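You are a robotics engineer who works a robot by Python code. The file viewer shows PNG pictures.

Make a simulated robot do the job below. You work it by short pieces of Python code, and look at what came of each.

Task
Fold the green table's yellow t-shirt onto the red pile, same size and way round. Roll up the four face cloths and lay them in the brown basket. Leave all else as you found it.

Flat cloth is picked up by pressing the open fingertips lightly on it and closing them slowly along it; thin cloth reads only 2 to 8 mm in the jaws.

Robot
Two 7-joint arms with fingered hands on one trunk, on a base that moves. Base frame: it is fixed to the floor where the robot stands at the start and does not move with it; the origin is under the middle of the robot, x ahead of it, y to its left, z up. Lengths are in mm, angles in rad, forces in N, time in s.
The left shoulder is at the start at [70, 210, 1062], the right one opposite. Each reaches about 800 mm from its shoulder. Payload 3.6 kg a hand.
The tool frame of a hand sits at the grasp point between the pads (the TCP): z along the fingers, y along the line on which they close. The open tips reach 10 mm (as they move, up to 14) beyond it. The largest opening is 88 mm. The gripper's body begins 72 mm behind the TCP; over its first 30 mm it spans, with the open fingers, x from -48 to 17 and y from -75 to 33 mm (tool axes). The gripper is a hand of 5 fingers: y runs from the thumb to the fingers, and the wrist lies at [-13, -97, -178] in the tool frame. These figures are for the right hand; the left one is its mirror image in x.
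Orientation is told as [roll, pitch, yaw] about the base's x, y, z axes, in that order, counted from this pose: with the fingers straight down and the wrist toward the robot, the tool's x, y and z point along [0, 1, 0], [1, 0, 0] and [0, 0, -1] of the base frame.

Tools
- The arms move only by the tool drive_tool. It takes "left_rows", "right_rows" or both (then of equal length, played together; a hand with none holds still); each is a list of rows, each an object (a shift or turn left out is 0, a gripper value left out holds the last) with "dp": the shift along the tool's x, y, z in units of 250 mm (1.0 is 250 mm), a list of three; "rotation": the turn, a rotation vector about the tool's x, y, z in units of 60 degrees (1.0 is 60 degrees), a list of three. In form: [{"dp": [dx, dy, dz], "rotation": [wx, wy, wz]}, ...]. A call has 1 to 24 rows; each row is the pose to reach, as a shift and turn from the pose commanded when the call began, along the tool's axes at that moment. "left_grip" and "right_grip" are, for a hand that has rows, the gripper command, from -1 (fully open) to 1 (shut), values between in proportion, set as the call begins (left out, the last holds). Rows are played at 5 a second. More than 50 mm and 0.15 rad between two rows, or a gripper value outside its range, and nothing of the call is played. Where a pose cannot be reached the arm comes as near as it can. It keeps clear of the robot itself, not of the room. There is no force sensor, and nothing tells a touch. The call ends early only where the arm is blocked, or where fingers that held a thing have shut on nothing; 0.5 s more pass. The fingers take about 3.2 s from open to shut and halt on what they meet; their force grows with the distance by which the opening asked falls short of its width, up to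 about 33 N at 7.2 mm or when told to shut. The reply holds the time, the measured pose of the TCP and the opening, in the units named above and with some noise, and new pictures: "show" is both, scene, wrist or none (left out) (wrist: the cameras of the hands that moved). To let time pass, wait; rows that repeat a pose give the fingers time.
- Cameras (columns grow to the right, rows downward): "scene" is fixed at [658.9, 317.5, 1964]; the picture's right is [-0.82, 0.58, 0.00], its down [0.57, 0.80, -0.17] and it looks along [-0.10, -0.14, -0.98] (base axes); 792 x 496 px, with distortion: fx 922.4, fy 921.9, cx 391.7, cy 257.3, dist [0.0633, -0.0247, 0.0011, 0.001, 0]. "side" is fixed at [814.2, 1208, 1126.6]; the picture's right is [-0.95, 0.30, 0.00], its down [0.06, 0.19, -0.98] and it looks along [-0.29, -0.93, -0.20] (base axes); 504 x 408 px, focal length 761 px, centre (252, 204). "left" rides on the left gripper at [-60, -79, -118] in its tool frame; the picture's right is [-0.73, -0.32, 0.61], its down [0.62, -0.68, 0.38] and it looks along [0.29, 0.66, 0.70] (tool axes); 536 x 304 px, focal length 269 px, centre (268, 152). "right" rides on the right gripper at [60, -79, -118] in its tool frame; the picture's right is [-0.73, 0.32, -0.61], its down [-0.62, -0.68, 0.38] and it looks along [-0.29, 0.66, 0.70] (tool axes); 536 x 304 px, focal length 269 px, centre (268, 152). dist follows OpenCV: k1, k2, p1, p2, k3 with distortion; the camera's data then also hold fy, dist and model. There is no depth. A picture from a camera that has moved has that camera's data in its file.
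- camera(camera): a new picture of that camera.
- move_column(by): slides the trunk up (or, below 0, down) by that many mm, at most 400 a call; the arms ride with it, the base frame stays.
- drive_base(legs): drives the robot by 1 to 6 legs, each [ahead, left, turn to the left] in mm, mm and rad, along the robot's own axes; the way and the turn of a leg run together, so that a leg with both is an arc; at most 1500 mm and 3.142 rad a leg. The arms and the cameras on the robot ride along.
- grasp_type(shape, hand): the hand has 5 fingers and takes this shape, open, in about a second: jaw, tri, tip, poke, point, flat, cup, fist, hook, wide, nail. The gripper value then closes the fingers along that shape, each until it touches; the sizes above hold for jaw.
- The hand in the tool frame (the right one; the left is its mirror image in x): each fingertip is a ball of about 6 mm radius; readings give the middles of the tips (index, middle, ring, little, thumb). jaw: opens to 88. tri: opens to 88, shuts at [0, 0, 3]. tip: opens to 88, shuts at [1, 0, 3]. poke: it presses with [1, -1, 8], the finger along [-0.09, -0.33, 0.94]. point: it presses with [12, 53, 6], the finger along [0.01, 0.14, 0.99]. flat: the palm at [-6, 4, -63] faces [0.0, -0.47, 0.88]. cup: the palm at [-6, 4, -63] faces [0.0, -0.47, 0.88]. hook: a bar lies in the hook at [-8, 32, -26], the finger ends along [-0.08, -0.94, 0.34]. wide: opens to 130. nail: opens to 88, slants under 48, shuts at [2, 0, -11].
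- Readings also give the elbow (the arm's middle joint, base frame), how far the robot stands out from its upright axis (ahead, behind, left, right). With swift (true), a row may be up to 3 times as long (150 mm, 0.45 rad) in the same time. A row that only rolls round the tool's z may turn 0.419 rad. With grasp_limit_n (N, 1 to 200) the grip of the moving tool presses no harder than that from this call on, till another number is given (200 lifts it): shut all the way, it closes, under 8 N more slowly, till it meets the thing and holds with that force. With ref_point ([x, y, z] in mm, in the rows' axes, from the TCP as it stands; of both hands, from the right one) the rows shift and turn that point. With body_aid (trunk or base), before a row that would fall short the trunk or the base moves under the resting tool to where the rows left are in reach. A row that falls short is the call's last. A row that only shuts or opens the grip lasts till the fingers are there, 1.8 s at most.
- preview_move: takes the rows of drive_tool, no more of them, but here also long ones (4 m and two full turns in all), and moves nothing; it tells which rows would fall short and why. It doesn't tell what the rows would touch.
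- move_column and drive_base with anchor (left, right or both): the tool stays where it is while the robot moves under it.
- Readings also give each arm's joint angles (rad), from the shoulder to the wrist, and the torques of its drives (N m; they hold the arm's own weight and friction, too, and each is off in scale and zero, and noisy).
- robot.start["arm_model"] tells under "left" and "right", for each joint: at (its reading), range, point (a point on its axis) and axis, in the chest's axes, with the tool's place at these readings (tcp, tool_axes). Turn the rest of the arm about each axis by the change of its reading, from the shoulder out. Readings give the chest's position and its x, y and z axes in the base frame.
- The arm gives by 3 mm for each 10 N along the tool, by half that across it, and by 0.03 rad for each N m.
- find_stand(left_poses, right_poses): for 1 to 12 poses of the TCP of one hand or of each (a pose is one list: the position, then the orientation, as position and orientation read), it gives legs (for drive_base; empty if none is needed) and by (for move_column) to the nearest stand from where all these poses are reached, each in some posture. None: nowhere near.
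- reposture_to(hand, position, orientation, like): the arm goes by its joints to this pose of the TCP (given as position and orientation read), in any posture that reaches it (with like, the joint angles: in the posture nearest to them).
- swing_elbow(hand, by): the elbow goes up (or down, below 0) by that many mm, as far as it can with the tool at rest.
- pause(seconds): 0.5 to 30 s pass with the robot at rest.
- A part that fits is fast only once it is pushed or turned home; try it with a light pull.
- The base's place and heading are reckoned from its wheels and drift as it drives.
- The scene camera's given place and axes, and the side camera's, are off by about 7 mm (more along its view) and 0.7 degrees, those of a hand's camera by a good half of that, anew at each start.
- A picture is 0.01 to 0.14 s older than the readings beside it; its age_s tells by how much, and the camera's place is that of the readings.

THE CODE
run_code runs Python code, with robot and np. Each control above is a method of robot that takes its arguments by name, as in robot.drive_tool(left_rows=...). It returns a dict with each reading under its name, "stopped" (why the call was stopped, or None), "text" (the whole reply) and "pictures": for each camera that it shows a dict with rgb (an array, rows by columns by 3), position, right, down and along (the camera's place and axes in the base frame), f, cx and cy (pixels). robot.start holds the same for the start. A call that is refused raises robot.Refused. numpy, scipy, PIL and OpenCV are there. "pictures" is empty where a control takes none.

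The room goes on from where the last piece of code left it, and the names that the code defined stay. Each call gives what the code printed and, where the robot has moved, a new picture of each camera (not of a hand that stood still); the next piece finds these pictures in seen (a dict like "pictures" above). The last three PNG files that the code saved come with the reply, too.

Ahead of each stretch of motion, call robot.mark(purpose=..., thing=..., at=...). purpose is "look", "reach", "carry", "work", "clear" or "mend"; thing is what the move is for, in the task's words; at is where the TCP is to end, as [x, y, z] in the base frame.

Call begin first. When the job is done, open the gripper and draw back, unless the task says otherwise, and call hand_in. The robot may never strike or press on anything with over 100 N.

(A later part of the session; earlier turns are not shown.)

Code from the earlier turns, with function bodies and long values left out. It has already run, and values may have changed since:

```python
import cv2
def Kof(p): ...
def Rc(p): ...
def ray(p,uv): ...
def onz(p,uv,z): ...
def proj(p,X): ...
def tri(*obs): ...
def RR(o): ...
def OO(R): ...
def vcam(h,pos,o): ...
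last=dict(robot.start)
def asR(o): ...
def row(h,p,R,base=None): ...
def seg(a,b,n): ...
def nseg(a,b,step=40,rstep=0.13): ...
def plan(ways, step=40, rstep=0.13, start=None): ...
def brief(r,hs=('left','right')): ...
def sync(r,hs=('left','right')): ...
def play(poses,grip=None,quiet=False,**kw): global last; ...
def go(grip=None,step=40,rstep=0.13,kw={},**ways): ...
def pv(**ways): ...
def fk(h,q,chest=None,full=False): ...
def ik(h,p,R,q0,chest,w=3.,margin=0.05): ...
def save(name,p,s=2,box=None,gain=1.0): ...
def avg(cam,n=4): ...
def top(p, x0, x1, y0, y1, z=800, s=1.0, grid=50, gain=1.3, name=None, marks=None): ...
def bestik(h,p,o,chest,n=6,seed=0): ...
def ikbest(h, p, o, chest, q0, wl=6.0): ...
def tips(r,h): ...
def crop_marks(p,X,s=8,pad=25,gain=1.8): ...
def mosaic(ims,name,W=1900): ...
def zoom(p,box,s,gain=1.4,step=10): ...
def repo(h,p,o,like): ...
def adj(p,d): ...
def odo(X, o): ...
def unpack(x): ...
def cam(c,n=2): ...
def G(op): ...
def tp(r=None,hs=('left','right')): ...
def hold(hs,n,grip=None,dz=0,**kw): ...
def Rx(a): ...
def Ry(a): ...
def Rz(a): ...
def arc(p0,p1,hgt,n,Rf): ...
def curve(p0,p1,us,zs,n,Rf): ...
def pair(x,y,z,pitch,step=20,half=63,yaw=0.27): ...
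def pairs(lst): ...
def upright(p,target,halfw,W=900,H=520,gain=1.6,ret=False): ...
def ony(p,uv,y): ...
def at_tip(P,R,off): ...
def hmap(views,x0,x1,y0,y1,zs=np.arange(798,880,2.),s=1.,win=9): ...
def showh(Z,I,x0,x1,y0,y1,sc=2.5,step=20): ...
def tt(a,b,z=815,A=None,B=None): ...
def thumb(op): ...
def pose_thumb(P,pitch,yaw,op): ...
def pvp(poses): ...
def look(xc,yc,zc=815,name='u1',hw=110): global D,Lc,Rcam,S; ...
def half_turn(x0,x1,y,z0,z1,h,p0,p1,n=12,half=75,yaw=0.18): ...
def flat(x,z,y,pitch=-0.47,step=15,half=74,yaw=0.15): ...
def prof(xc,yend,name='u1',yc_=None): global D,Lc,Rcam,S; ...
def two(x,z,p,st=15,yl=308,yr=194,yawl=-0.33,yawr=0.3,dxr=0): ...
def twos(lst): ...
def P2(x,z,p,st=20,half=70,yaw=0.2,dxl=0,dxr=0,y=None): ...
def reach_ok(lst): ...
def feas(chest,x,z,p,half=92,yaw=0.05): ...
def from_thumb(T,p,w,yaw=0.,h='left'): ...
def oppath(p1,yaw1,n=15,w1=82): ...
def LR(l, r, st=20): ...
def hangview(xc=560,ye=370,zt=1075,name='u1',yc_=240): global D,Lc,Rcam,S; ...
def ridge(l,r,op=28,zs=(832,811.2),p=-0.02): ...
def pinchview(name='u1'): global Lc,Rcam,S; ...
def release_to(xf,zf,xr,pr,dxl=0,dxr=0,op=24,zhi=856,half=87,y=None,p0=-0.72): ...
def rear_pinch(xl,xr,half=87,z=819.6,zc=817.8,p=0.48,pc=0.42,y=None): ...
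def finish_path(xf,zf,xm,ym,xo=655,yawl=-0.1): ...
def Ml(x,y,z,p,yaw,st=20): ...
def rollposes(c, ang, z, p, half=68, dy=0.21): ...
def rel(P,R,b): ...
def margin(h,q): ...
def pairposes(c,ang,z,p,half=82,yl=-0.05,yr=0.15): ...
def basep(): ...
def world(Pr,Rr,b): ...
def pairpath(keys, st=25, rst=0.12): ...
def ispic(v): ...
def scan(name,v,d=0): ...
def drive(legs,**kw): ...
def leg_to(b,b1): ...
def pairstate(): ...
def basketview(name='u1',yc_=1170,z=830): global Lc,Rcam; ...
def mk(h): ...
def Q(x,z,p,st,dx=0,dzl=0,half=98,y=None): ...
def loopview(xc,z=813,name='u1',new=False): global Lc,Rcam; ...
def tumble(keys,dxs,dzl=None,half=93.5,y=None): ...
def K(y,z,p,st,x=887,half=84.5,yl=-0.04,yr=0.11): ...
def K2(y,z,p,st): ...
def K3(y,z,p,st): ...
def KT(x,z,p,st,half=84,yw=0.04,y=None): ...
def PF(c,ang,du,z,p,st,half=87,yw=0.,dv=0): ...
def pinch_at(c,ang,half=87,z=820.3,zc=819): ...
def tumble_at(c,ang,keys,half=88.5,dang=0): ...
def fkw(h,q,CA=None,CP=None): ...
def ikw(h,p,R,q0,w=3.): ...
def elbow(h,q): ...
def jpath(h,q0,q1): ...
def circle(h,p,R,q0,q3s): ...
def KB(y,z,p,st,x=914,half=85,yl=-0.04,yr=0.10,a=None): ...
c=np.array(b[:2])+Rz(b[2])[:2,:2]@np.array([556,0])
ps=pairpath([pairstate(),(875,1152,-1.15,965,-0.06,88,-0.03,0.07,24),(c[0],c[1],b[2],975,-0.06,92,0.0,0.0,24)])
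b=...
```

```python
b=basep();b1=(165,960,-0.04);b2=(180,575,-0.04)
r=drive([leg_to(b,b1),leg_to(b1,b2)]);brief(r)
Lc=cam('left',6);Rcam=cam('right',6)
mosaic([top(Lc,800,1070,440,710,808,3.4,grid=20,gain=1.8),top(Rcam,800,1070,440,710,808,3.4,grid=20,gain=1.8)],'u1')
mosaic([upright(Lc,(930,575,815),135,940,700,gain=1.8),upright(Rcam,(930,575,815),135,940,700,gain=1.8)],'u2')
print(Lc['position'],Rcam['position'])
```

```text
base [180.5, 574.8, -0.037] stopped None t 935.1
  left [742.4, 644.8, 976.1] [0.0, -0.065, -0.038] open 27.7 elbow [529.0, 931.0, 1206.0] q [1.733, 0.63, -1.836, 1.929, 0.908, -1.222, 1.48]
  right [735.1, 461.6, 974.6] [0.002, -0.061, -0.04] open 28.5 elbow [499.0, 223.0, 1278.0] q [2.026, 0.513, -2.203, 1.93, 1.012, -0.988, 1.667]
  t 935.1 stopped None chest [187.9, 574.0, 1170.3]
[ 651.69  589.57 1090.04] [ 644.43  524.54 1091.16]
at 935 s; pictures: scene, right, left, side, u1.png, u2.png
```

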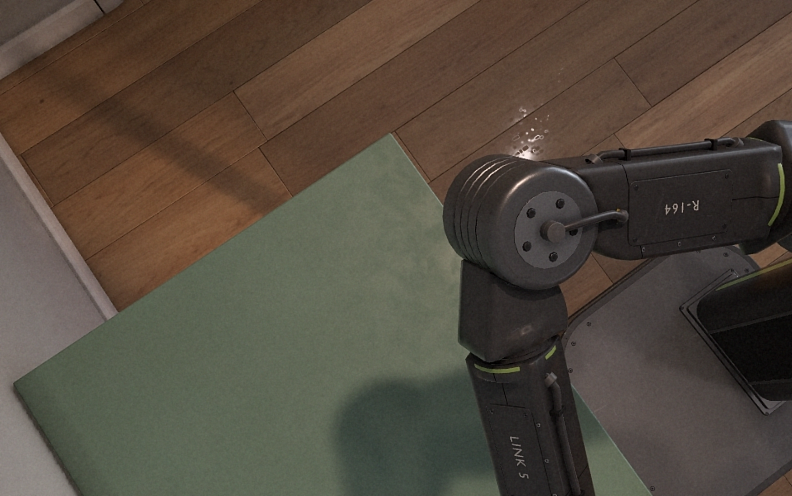

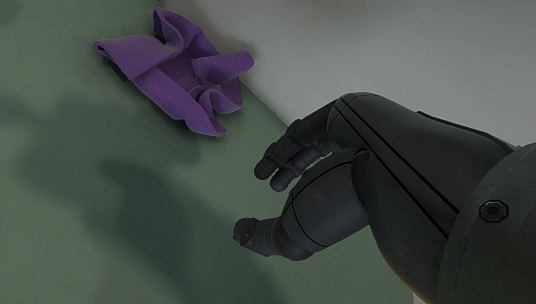

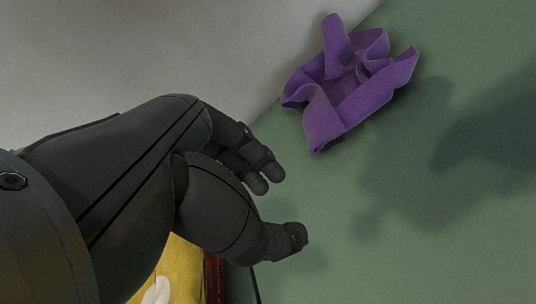

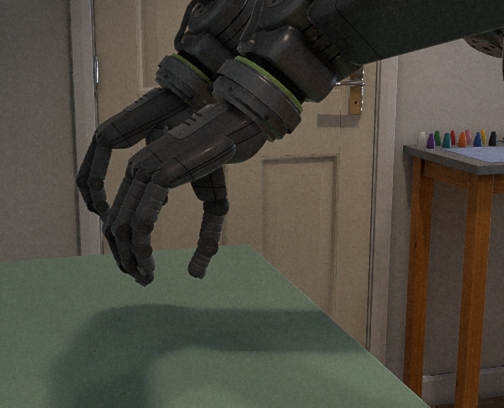

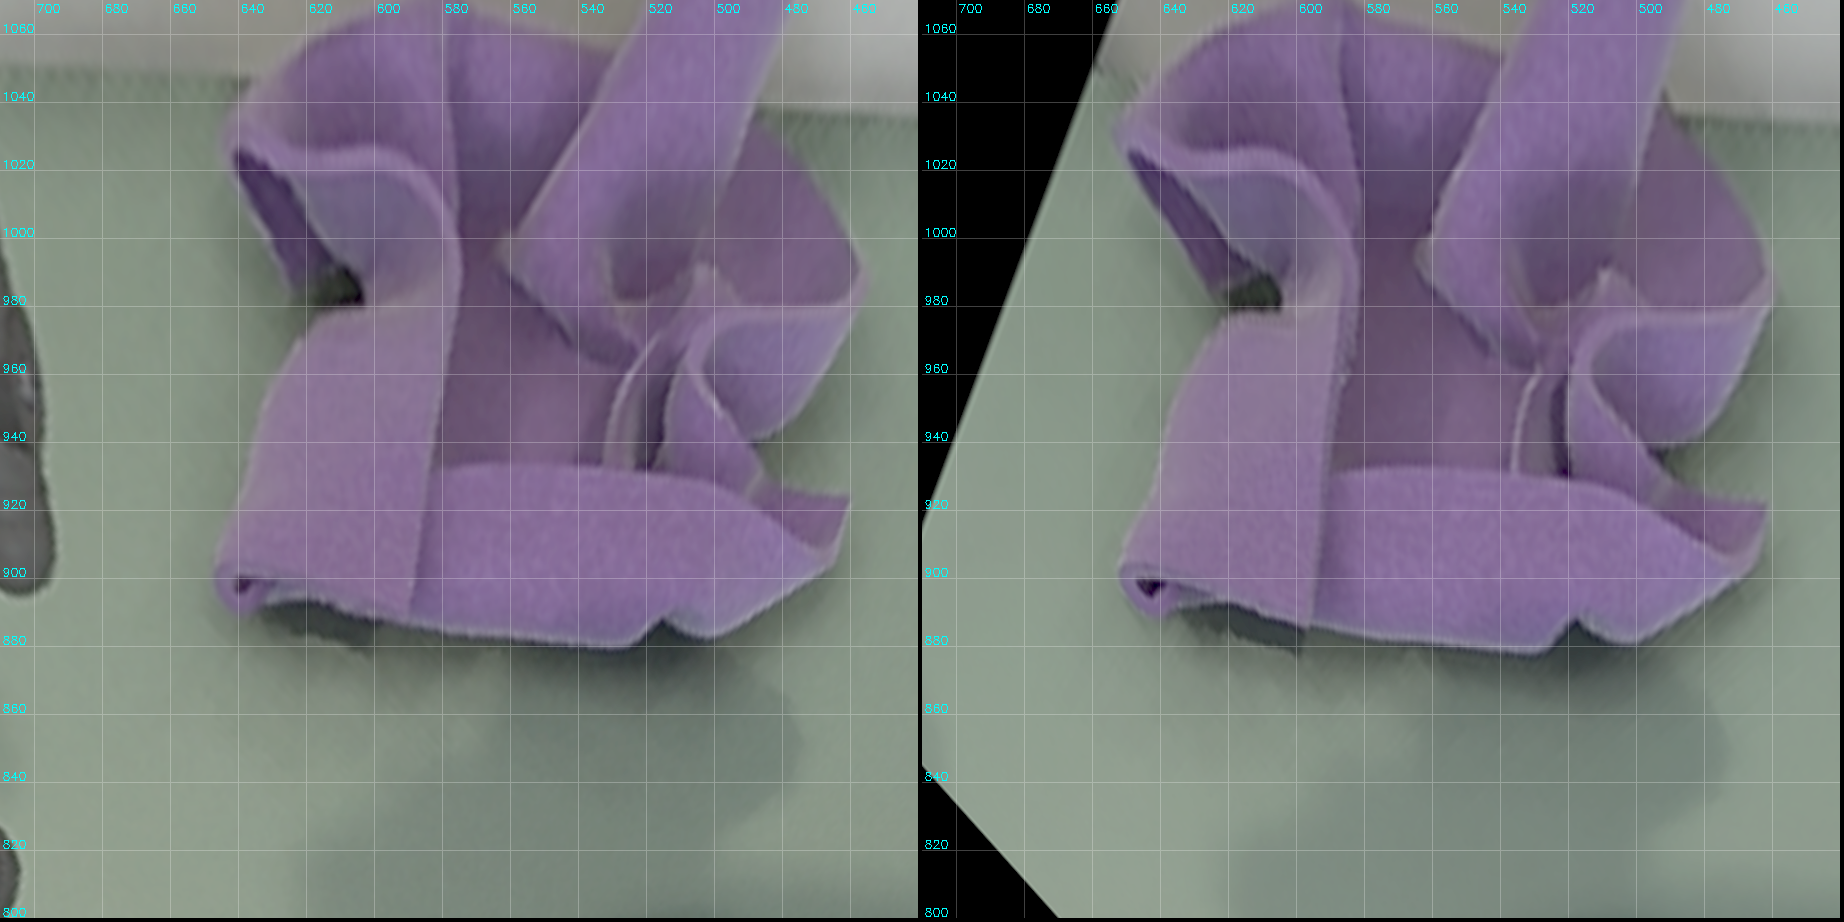

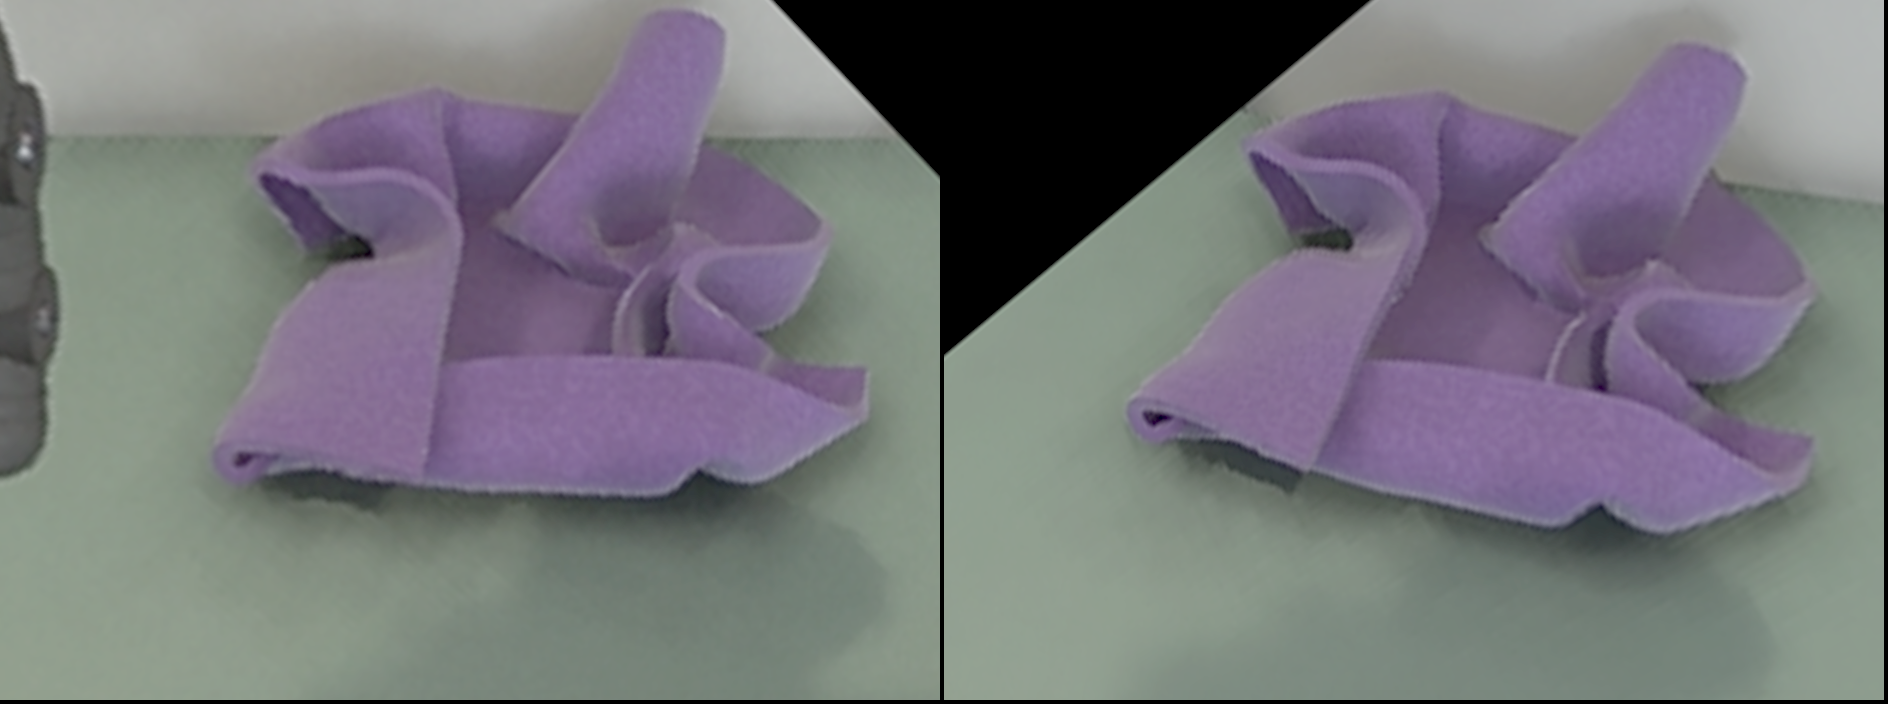

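```python
ps=plan({'right':[Ml(838,480,878,-0.15,-0.04,22)],'left':[Ml(815,672,858,-0.35,-0.06,22)]},rstep=0.12)
robot.mark(purpose='reach',thing='purple face cloth',at=[890,510,826])
if pvp(ps):
    play(ps)
    Lc2=cam('left',6);Rc2=cam('right',6)
    mosaic([upright(Lc2,(890,590,820),95,940,560,gain=2),upright(Rc2,(895,530,820),95,940,560,gain=2),top(Lc2,840,1000,440,670,825,3.6,grid=20,gain=1.9),top(Rc2,840,1000,440,670,825,3.6,grid=20,gain=1.9)],'u1')
    print(Lc2['position'],Rc2['position'])
```

```text
right [838.3, 481.1, 878.2] [0.0, -0.152, -0.04] open 28.5 elbow [543.0, 281.0, 1184.0] q [1.67, 0.311, -2.166, 1.398, 0.803, -0.815, 1.63]
  left [814.6, 672.9, 857.5] [0.0, -0.349, -0.061] open 27.7 elbow [531.0, 924.0, 1121.0] q [1.422, 0.602, -1.941, 1.669, 0.234, -0.963, 1.733]
  t 937.1 stopped None chest [188.2, 575.1, 1170.5]
[694.08 621.64 942.17] [737.54 544.66 986.01]
at 937 s; pictures: scene, right, left, side, u1.png
```

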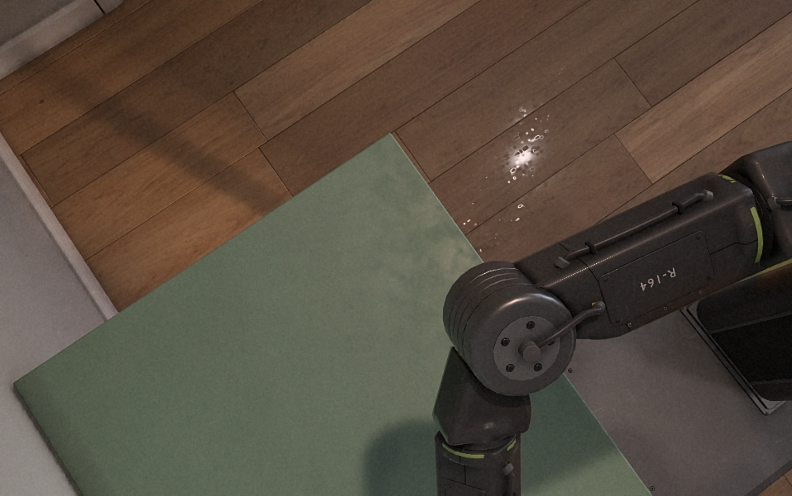

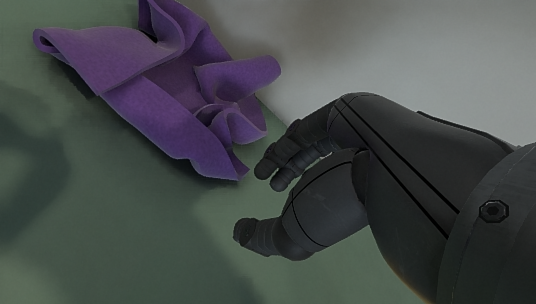

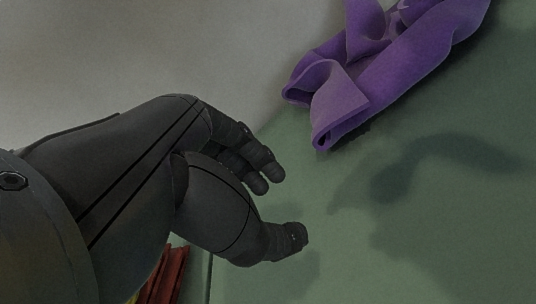

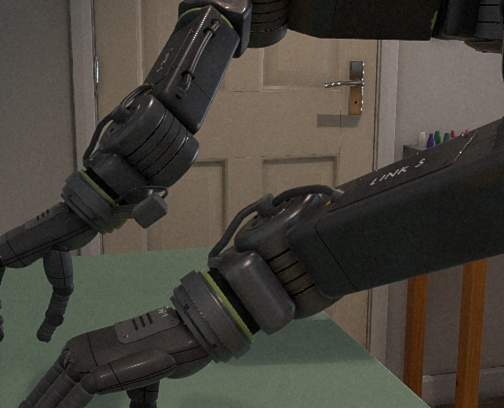

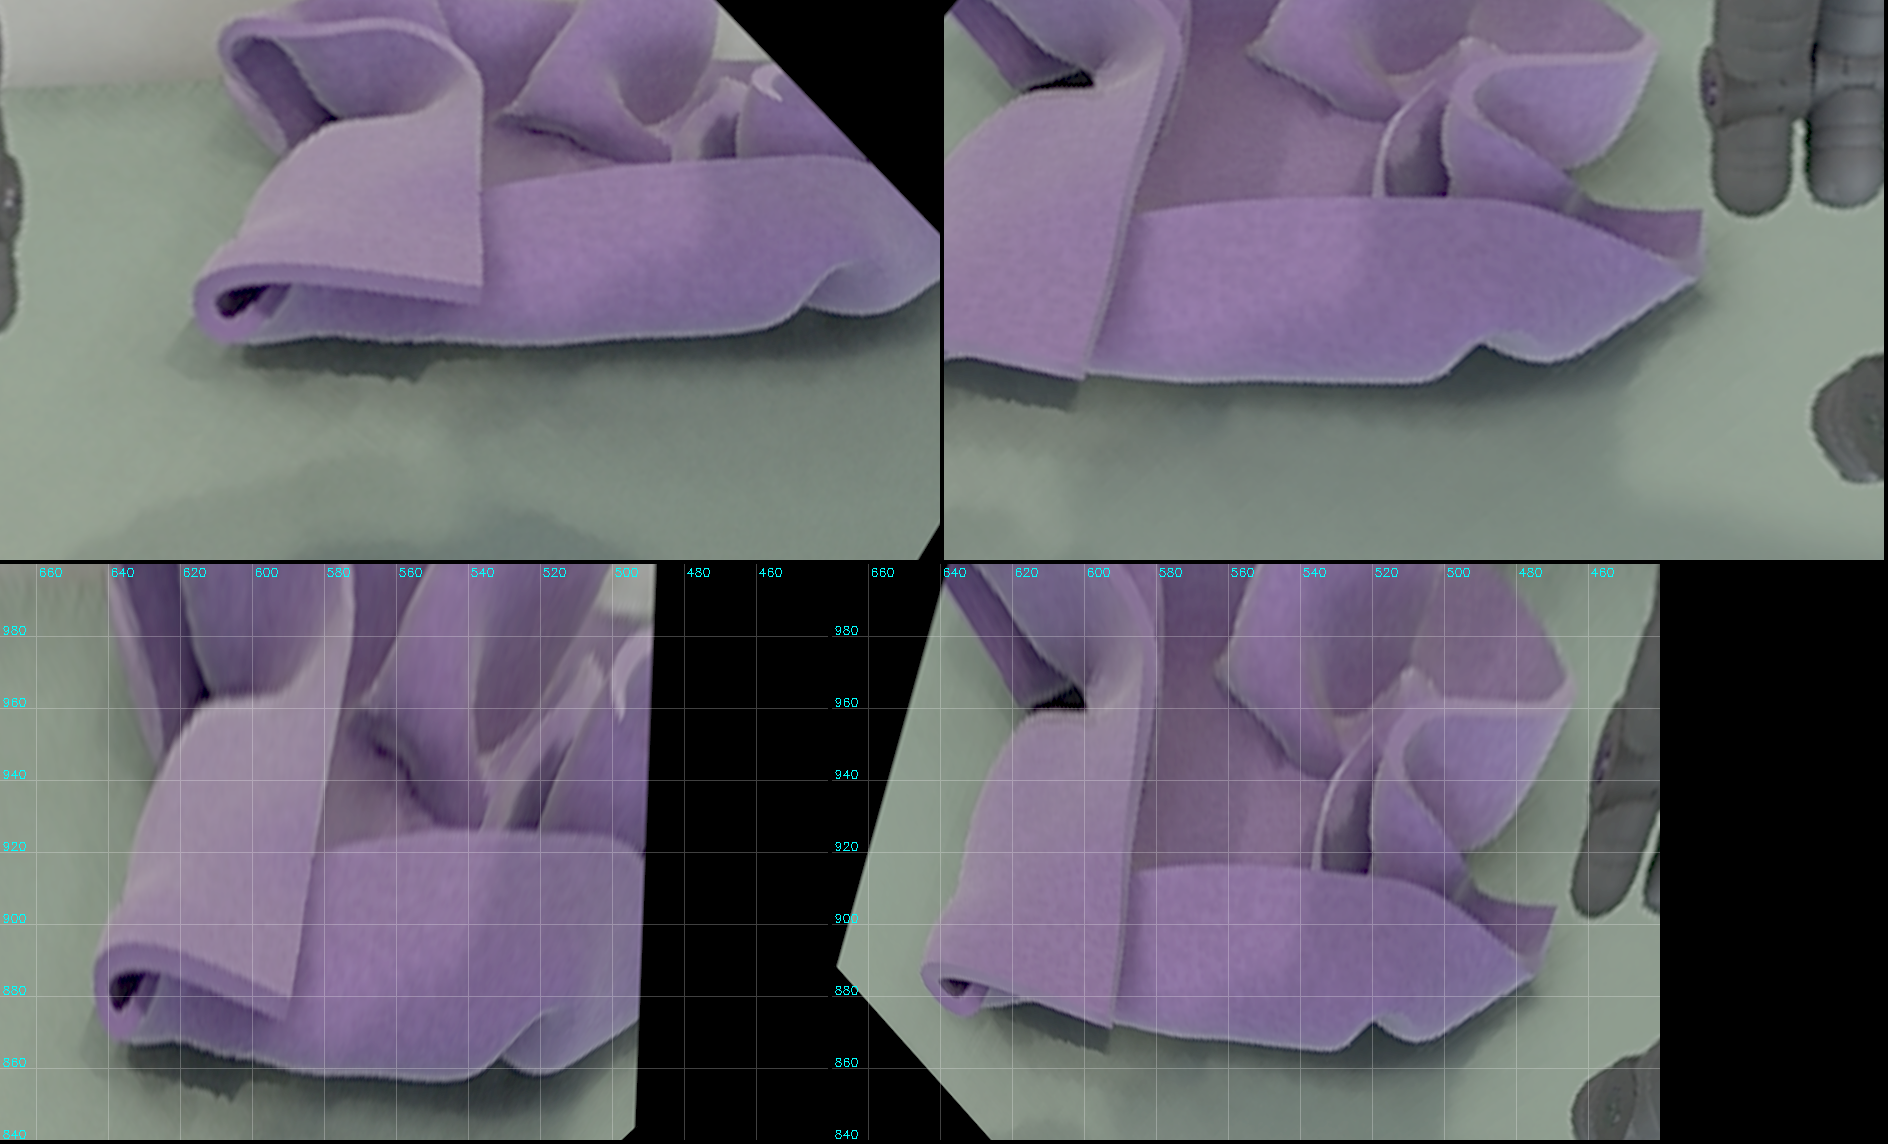

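```python
ps=plan({'right':[Ml(835,545,868,-0.5,-0.06,20),Ml(848,614,838,-0.8,-0.1,18)],'left':[Ml(770,750,920,-0.25,-0.04,30),Ml(730,800,965,-0.1,-0.04,20)]},rstep=0.12)
robot.mark(purpose='reach',thing='purple face cloth',at=[885,611,835])
if pvp(ps):
    play(ps,{'right':G(26)})
    Rc2=cam('right',6)
    T=tips(last,'right');print(T.round())
    im,vv=upright(Rc2,(875,612,830),70,1200,700,gain=2,ret=True)
    for P in [(869.3,591.3,829.7),(871.5,613,834),(882,640,822),(884,610,810)]:
        u,v=proj(vv,P)[0];cv2.circle(im,(int(u),int(v)),4,(0,255,255),1)
    mosaic([im],'u1')
```

```text
right [848.1, 615.1, 838.2] [-0.003, -0.799, -0.101] open 28.1 elbow [524.0, 403.0, 1043.0] q [1.176, -0.08, -1.984, 0.991, -0.199, -1.243, 2.079]
  left [729.7, 801.4, 964.8] [-0.002, -0.101, -0.042] open 27.7 elbow [431.0, 1038.0, 1199.0] q [1.822, 1.101, -1.993, 2.073, 0.85, -0.981, 1.246]
  t 939.9 stopped None chest [187.5, 576.2, 1170.3]
[[864. 618. 850.]
 [862. 605. 850.]
 [858. 591. 852.]
 [852. 578. 860.]
 [836. 616. 822.]]
at 940 s; pictures: scene, right, left, side, u1.png
```

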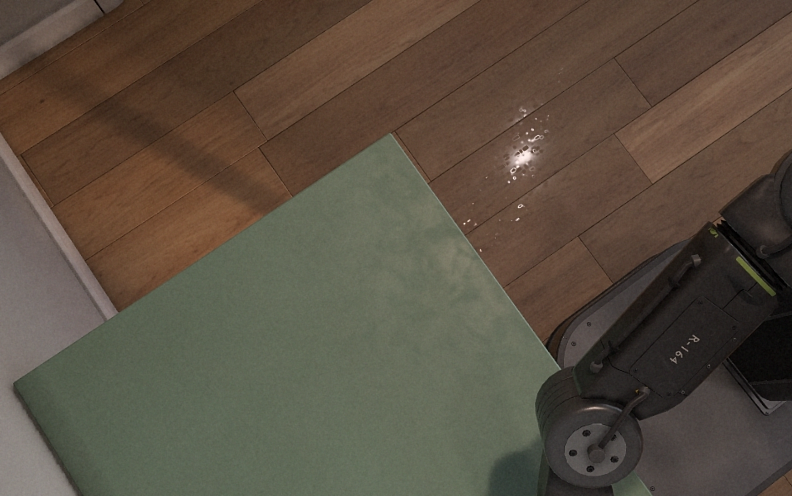

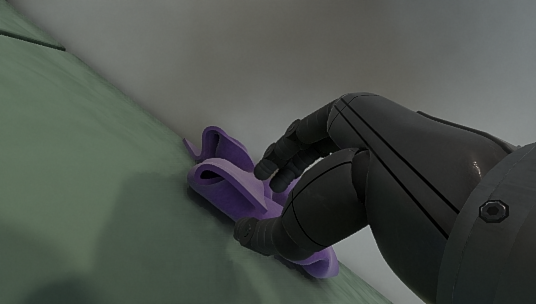

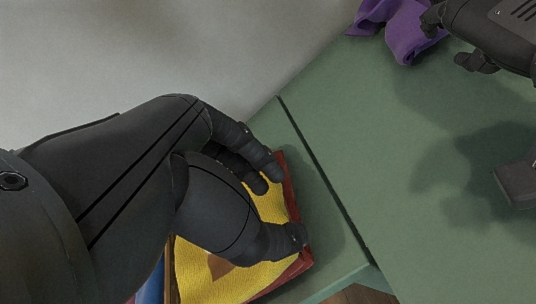

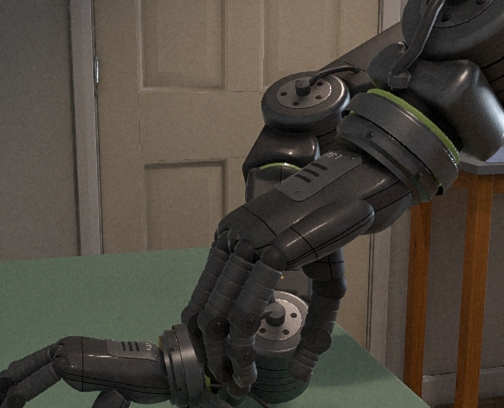

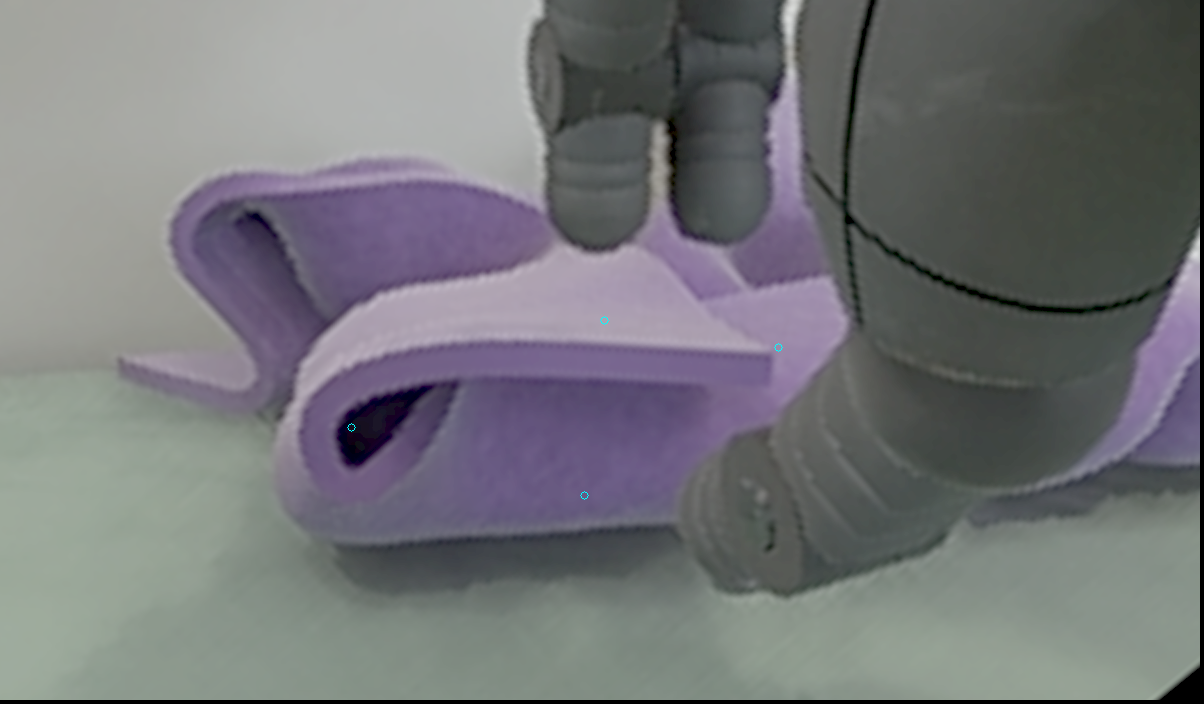

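```python
ps=plan({'right':[Ml(862,613,832,-0.8,-0.1,9),Ml(888,611,831.5,-0.8,-0.1,8)]})
if pvp(ps):
    play(ps,quiet=True)
    hold(['right'],4,{'right':1});tp(hs=('right',))
    Rc2=cam('right',4);Lc2=cam('left',4)
    mosaic([upright(Rc2,(885,612,830),70,1000,600,gain=2),upright(Lc2,(885,612,830),90,800,600,gain=2)],'u1')
```

```text
right [888.5, 611.6, 831.8] [-0.002, -0.799, -0.101] open 0.0 elbow [507.0, 434.0, 1023.0] q [1.072, -0.176, -1.792, 0.648, -0.374, -1.004, 2.039]
  t 944.1 stopped None chest [187.6, 576.3, 1170.8]
   right tool tips [[5.1, 3.7, 3.8], [-10.8, 5.1, 4.1], [-24.4, -0.1, -0.3], [-35.3, 0.3, -10.2], [-1.0, -6.7, 2.8]] 
      z bottoms [825.8 826.6 826.  833.2 819. ] tq [13.58, -3.08, 2.86, 1.0, -0.59, -0.35, 0.04]
at 945 s; pictures: scene, right, side, u1.png
```

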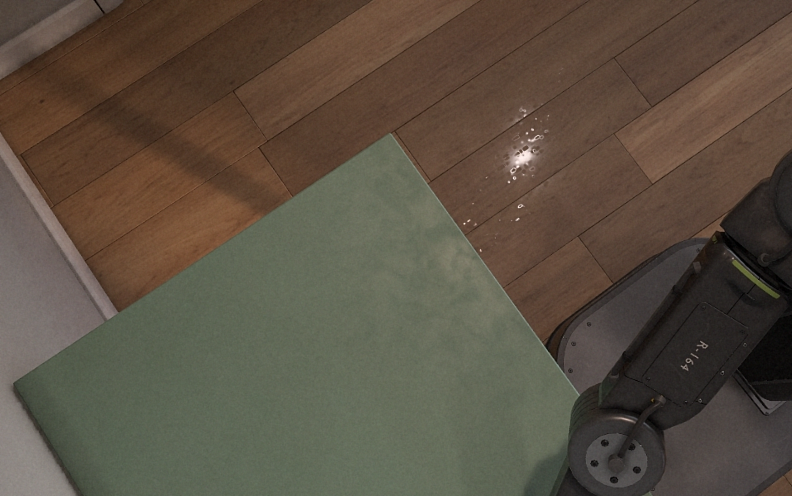

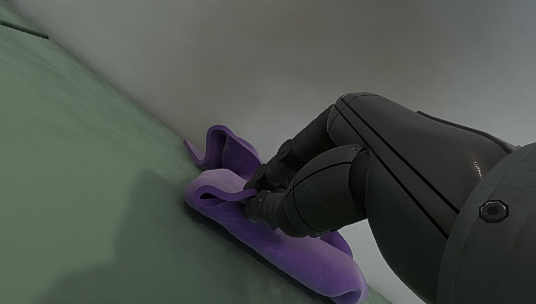

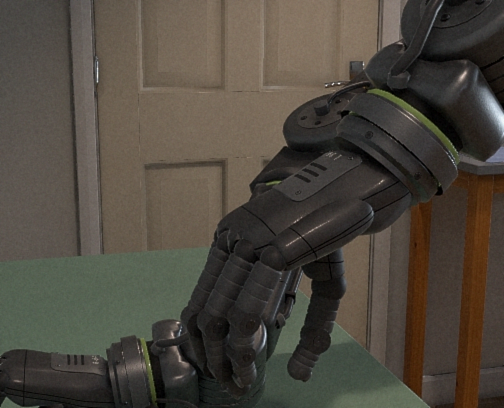

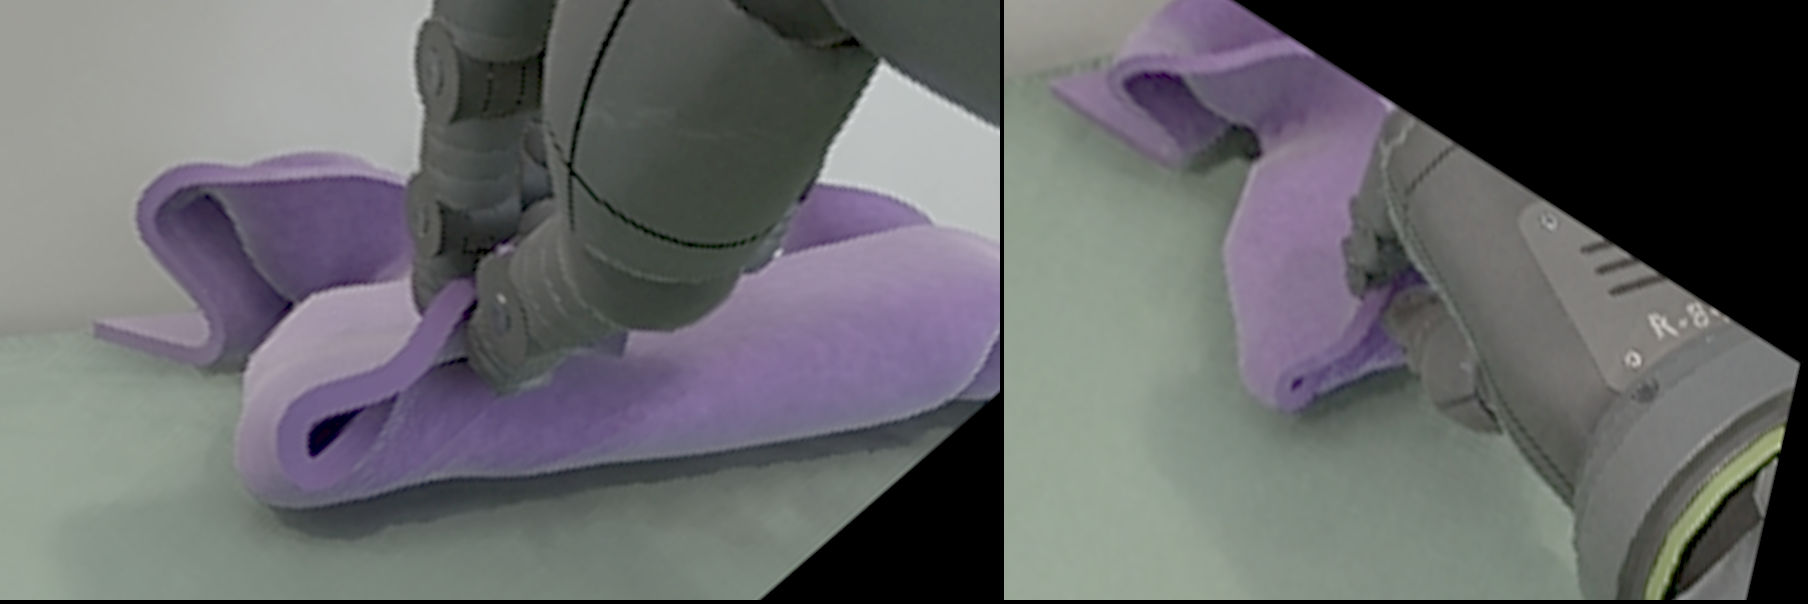

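```python
ps=plan({'right':[Ml(884,612,860,-0.78,-0.1,10),Ml(865,612,950,-0.7,-0.08,18),Ml(800,590,1100,-0.62,-0.05,22)]})
robot.mark(purpose='work',thing='purple face cloth',at=[800,590,1100])
if pvp(ps):
    play(ps);tp(hs=('right',))
    Rc2=cam('right',2);Lc2=cam('left',2);D=cam('side',2)
    mosaic([upright(Rc2,(820,600,950),200,620,760,gain=2),upright(Lc2,(830,600,900),200,620,760,gain=2),upright(D,(780,640,960),160,620,760,gain=2)],'u1')
```

```text
right [800.3, 591.0, 1101.0] [-0.004, -0.623, -0.045] open 0.0 elbow [541.0, 307.0, 1242.0] q [1.831, 0.236, -1.799, 1.737, 0.501, -1.408, 1.731]
  t 949.3 stopped None chest [187.6, 575.8, 1170.1]
   right tool tips [[6.5, 3.2, 4.0], [-9.7, 7.5, 5.9], [-24.4, -0.1, -0.3], [-35.3, 0.3, -10.2], [-3.1, -2.3, 0.6]] 
      z bottoms [1093.6 1094.6 1095.3 1103.6 1093.2] tq [12.49, -0.03, 6.24, -1.41, -0.72, -0.13, 0.0]
at 951 s; pictures: scene, right, side, u1.png
```

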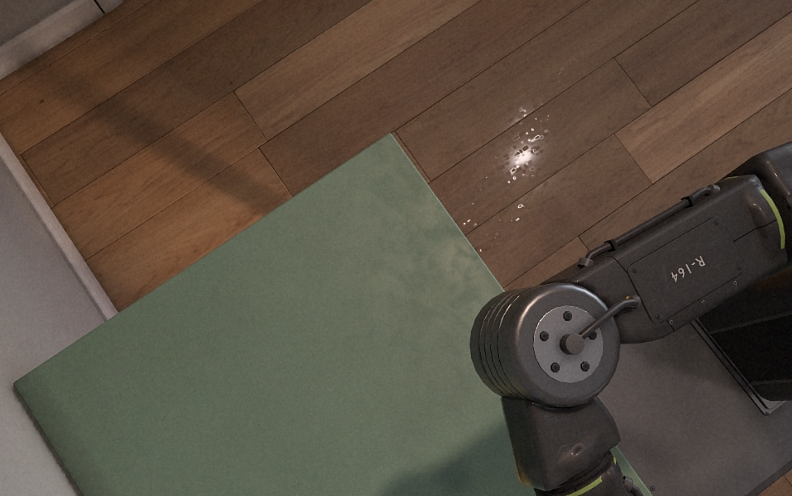

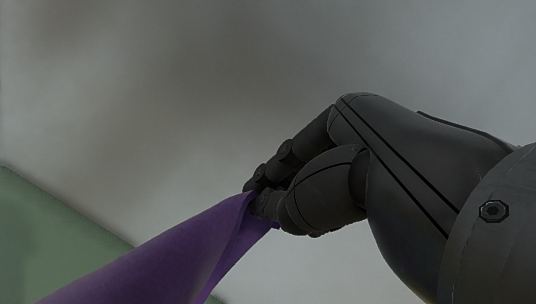

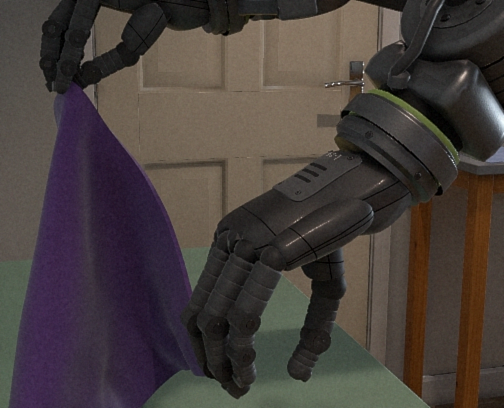

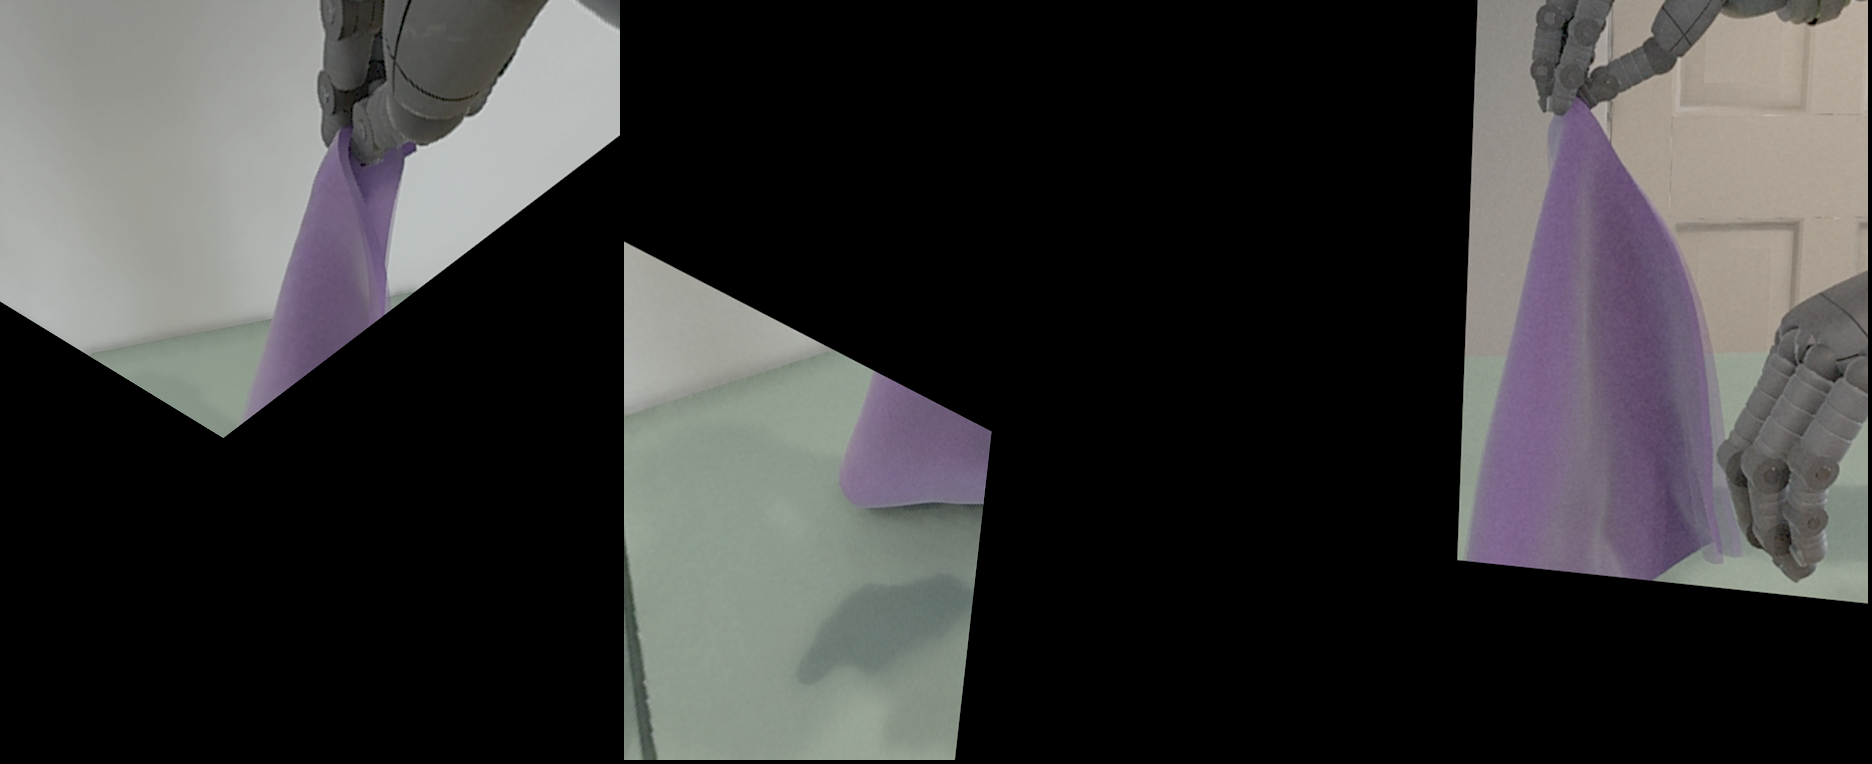

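```python
Rc2=cam('right',3);Lc2=cam('left',3);D=cam('side',3);S=cam('scene',1)
g=lambda p,ga=2:(255*(p['rgb']/255.)**(1/ga)).astype(np.uint8)
mosaic([cv2.resize(g(D),None,fx=2,fy=2,interpolation=cv2.INTER_CUBIC),np.vstack([cv2.resize(g(Rc2),None,fx=1.5,fy=1.4,interpolation=cv2.INTER_CUBIC),cv2.resize(g(Lc2),None,fx=1.5,fy=1.4,interpolation=cv2.INTER_CUBIC)])],'u1')
print(Lc2['position'],Rc2['position'])
```

```text
[ 634.74  746.99 1075.57] [ 662.05  657.44 1150.46]
at 955 s; pictures: u1.png
```

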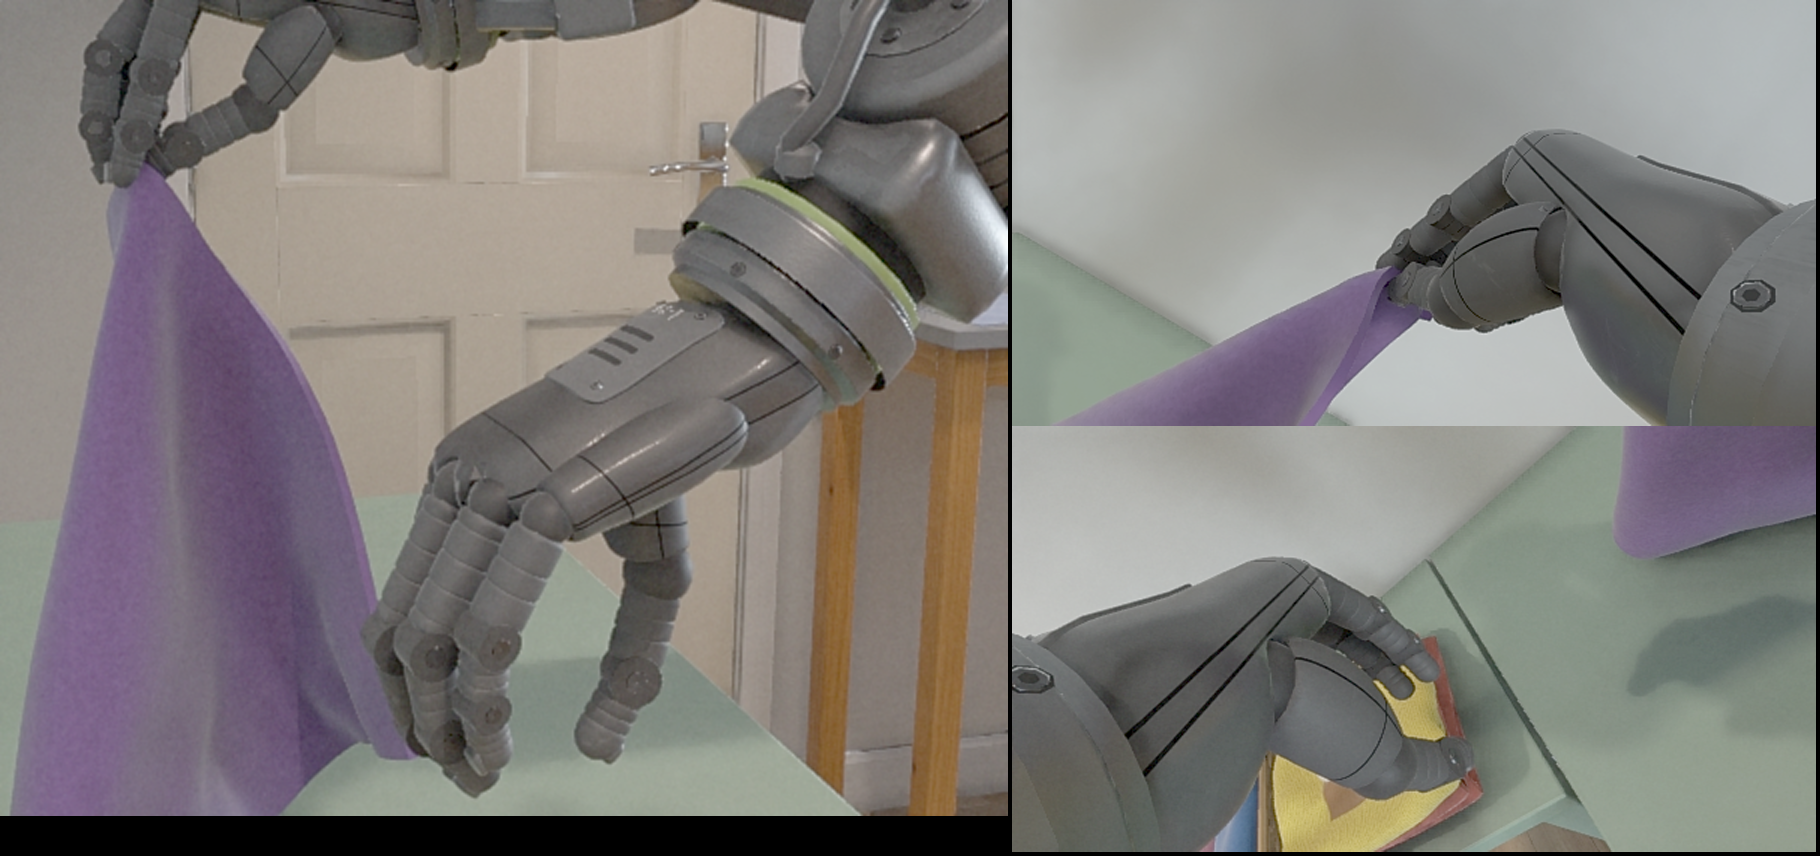

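```python
ps=plan({'right':[Ml(790,565,1140,-0.72,-0.03,14),Ml(770,520,1178,-0.85,0.0,16)],'left':[Ml(690,770,960,-0.4,-0.1,14),Ml(655,700,945,-0.75,-0.25,16)]},rstep=0.1)
robot.mark(purpose='reach',thing='purple face cloth',at=[700,620,930])
if pvp(ps):
    play(ps);tp(hs=('right',))
    Rc2=cam('right',1);Lc2=cam('left',1);D=cam('side',1);S=cam('scene',1)
    mosaic([cv2.resize(g(D),None,fx=2,fy=2,interpolation=cv2.INTER_CUBIC),np.vstack([cv2.resize(g(Rc2),None,fx=1.5,fy=1.4,interpolation=cv2.INTER_CUBIC),cv2.resize(g(Lc2),None,fx=1.5,fy=1.4,interpolation=cv2.INTER_CUBIC)])],'u1')
```

```text
right [769.9, 520.7, 1178.9] [-0.007, -0.852, 0.003] open 0.0 elbow [485.0, 247.0, 1327.0] q [2.19, 0.436, -2.056, 2.058, 0.417, -1.349, 1.962]
  left [654.8, 701.7, 945.0] [-0.002, -0.749, -0.248] open 27.7 elbow [435.0, 1031.0, 1117.0] q [1.332, 1.061, -2.026, 2.431, -0.522, -1.248, 1.85]
  t 958.0 stopped None chest [187.0, 575.3, 1169.9]
   right tool tips [[6.5, 3.2, 4.0], [-9.7, 7.5, 5.9], [-24.4, -0.1, -0.3], [-35.3, 0.3, -10.2], [-3.1, -2.3, 0.6]] 
      z bottoms [1172.6 1174.7 1173.1 1180.  1170.8] tq [11.27, -0.26, 5.64, -2.41, -0.84, -0.33, -0.02]
at 959 s; pictures: scene, right, left, side, u1.png
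```

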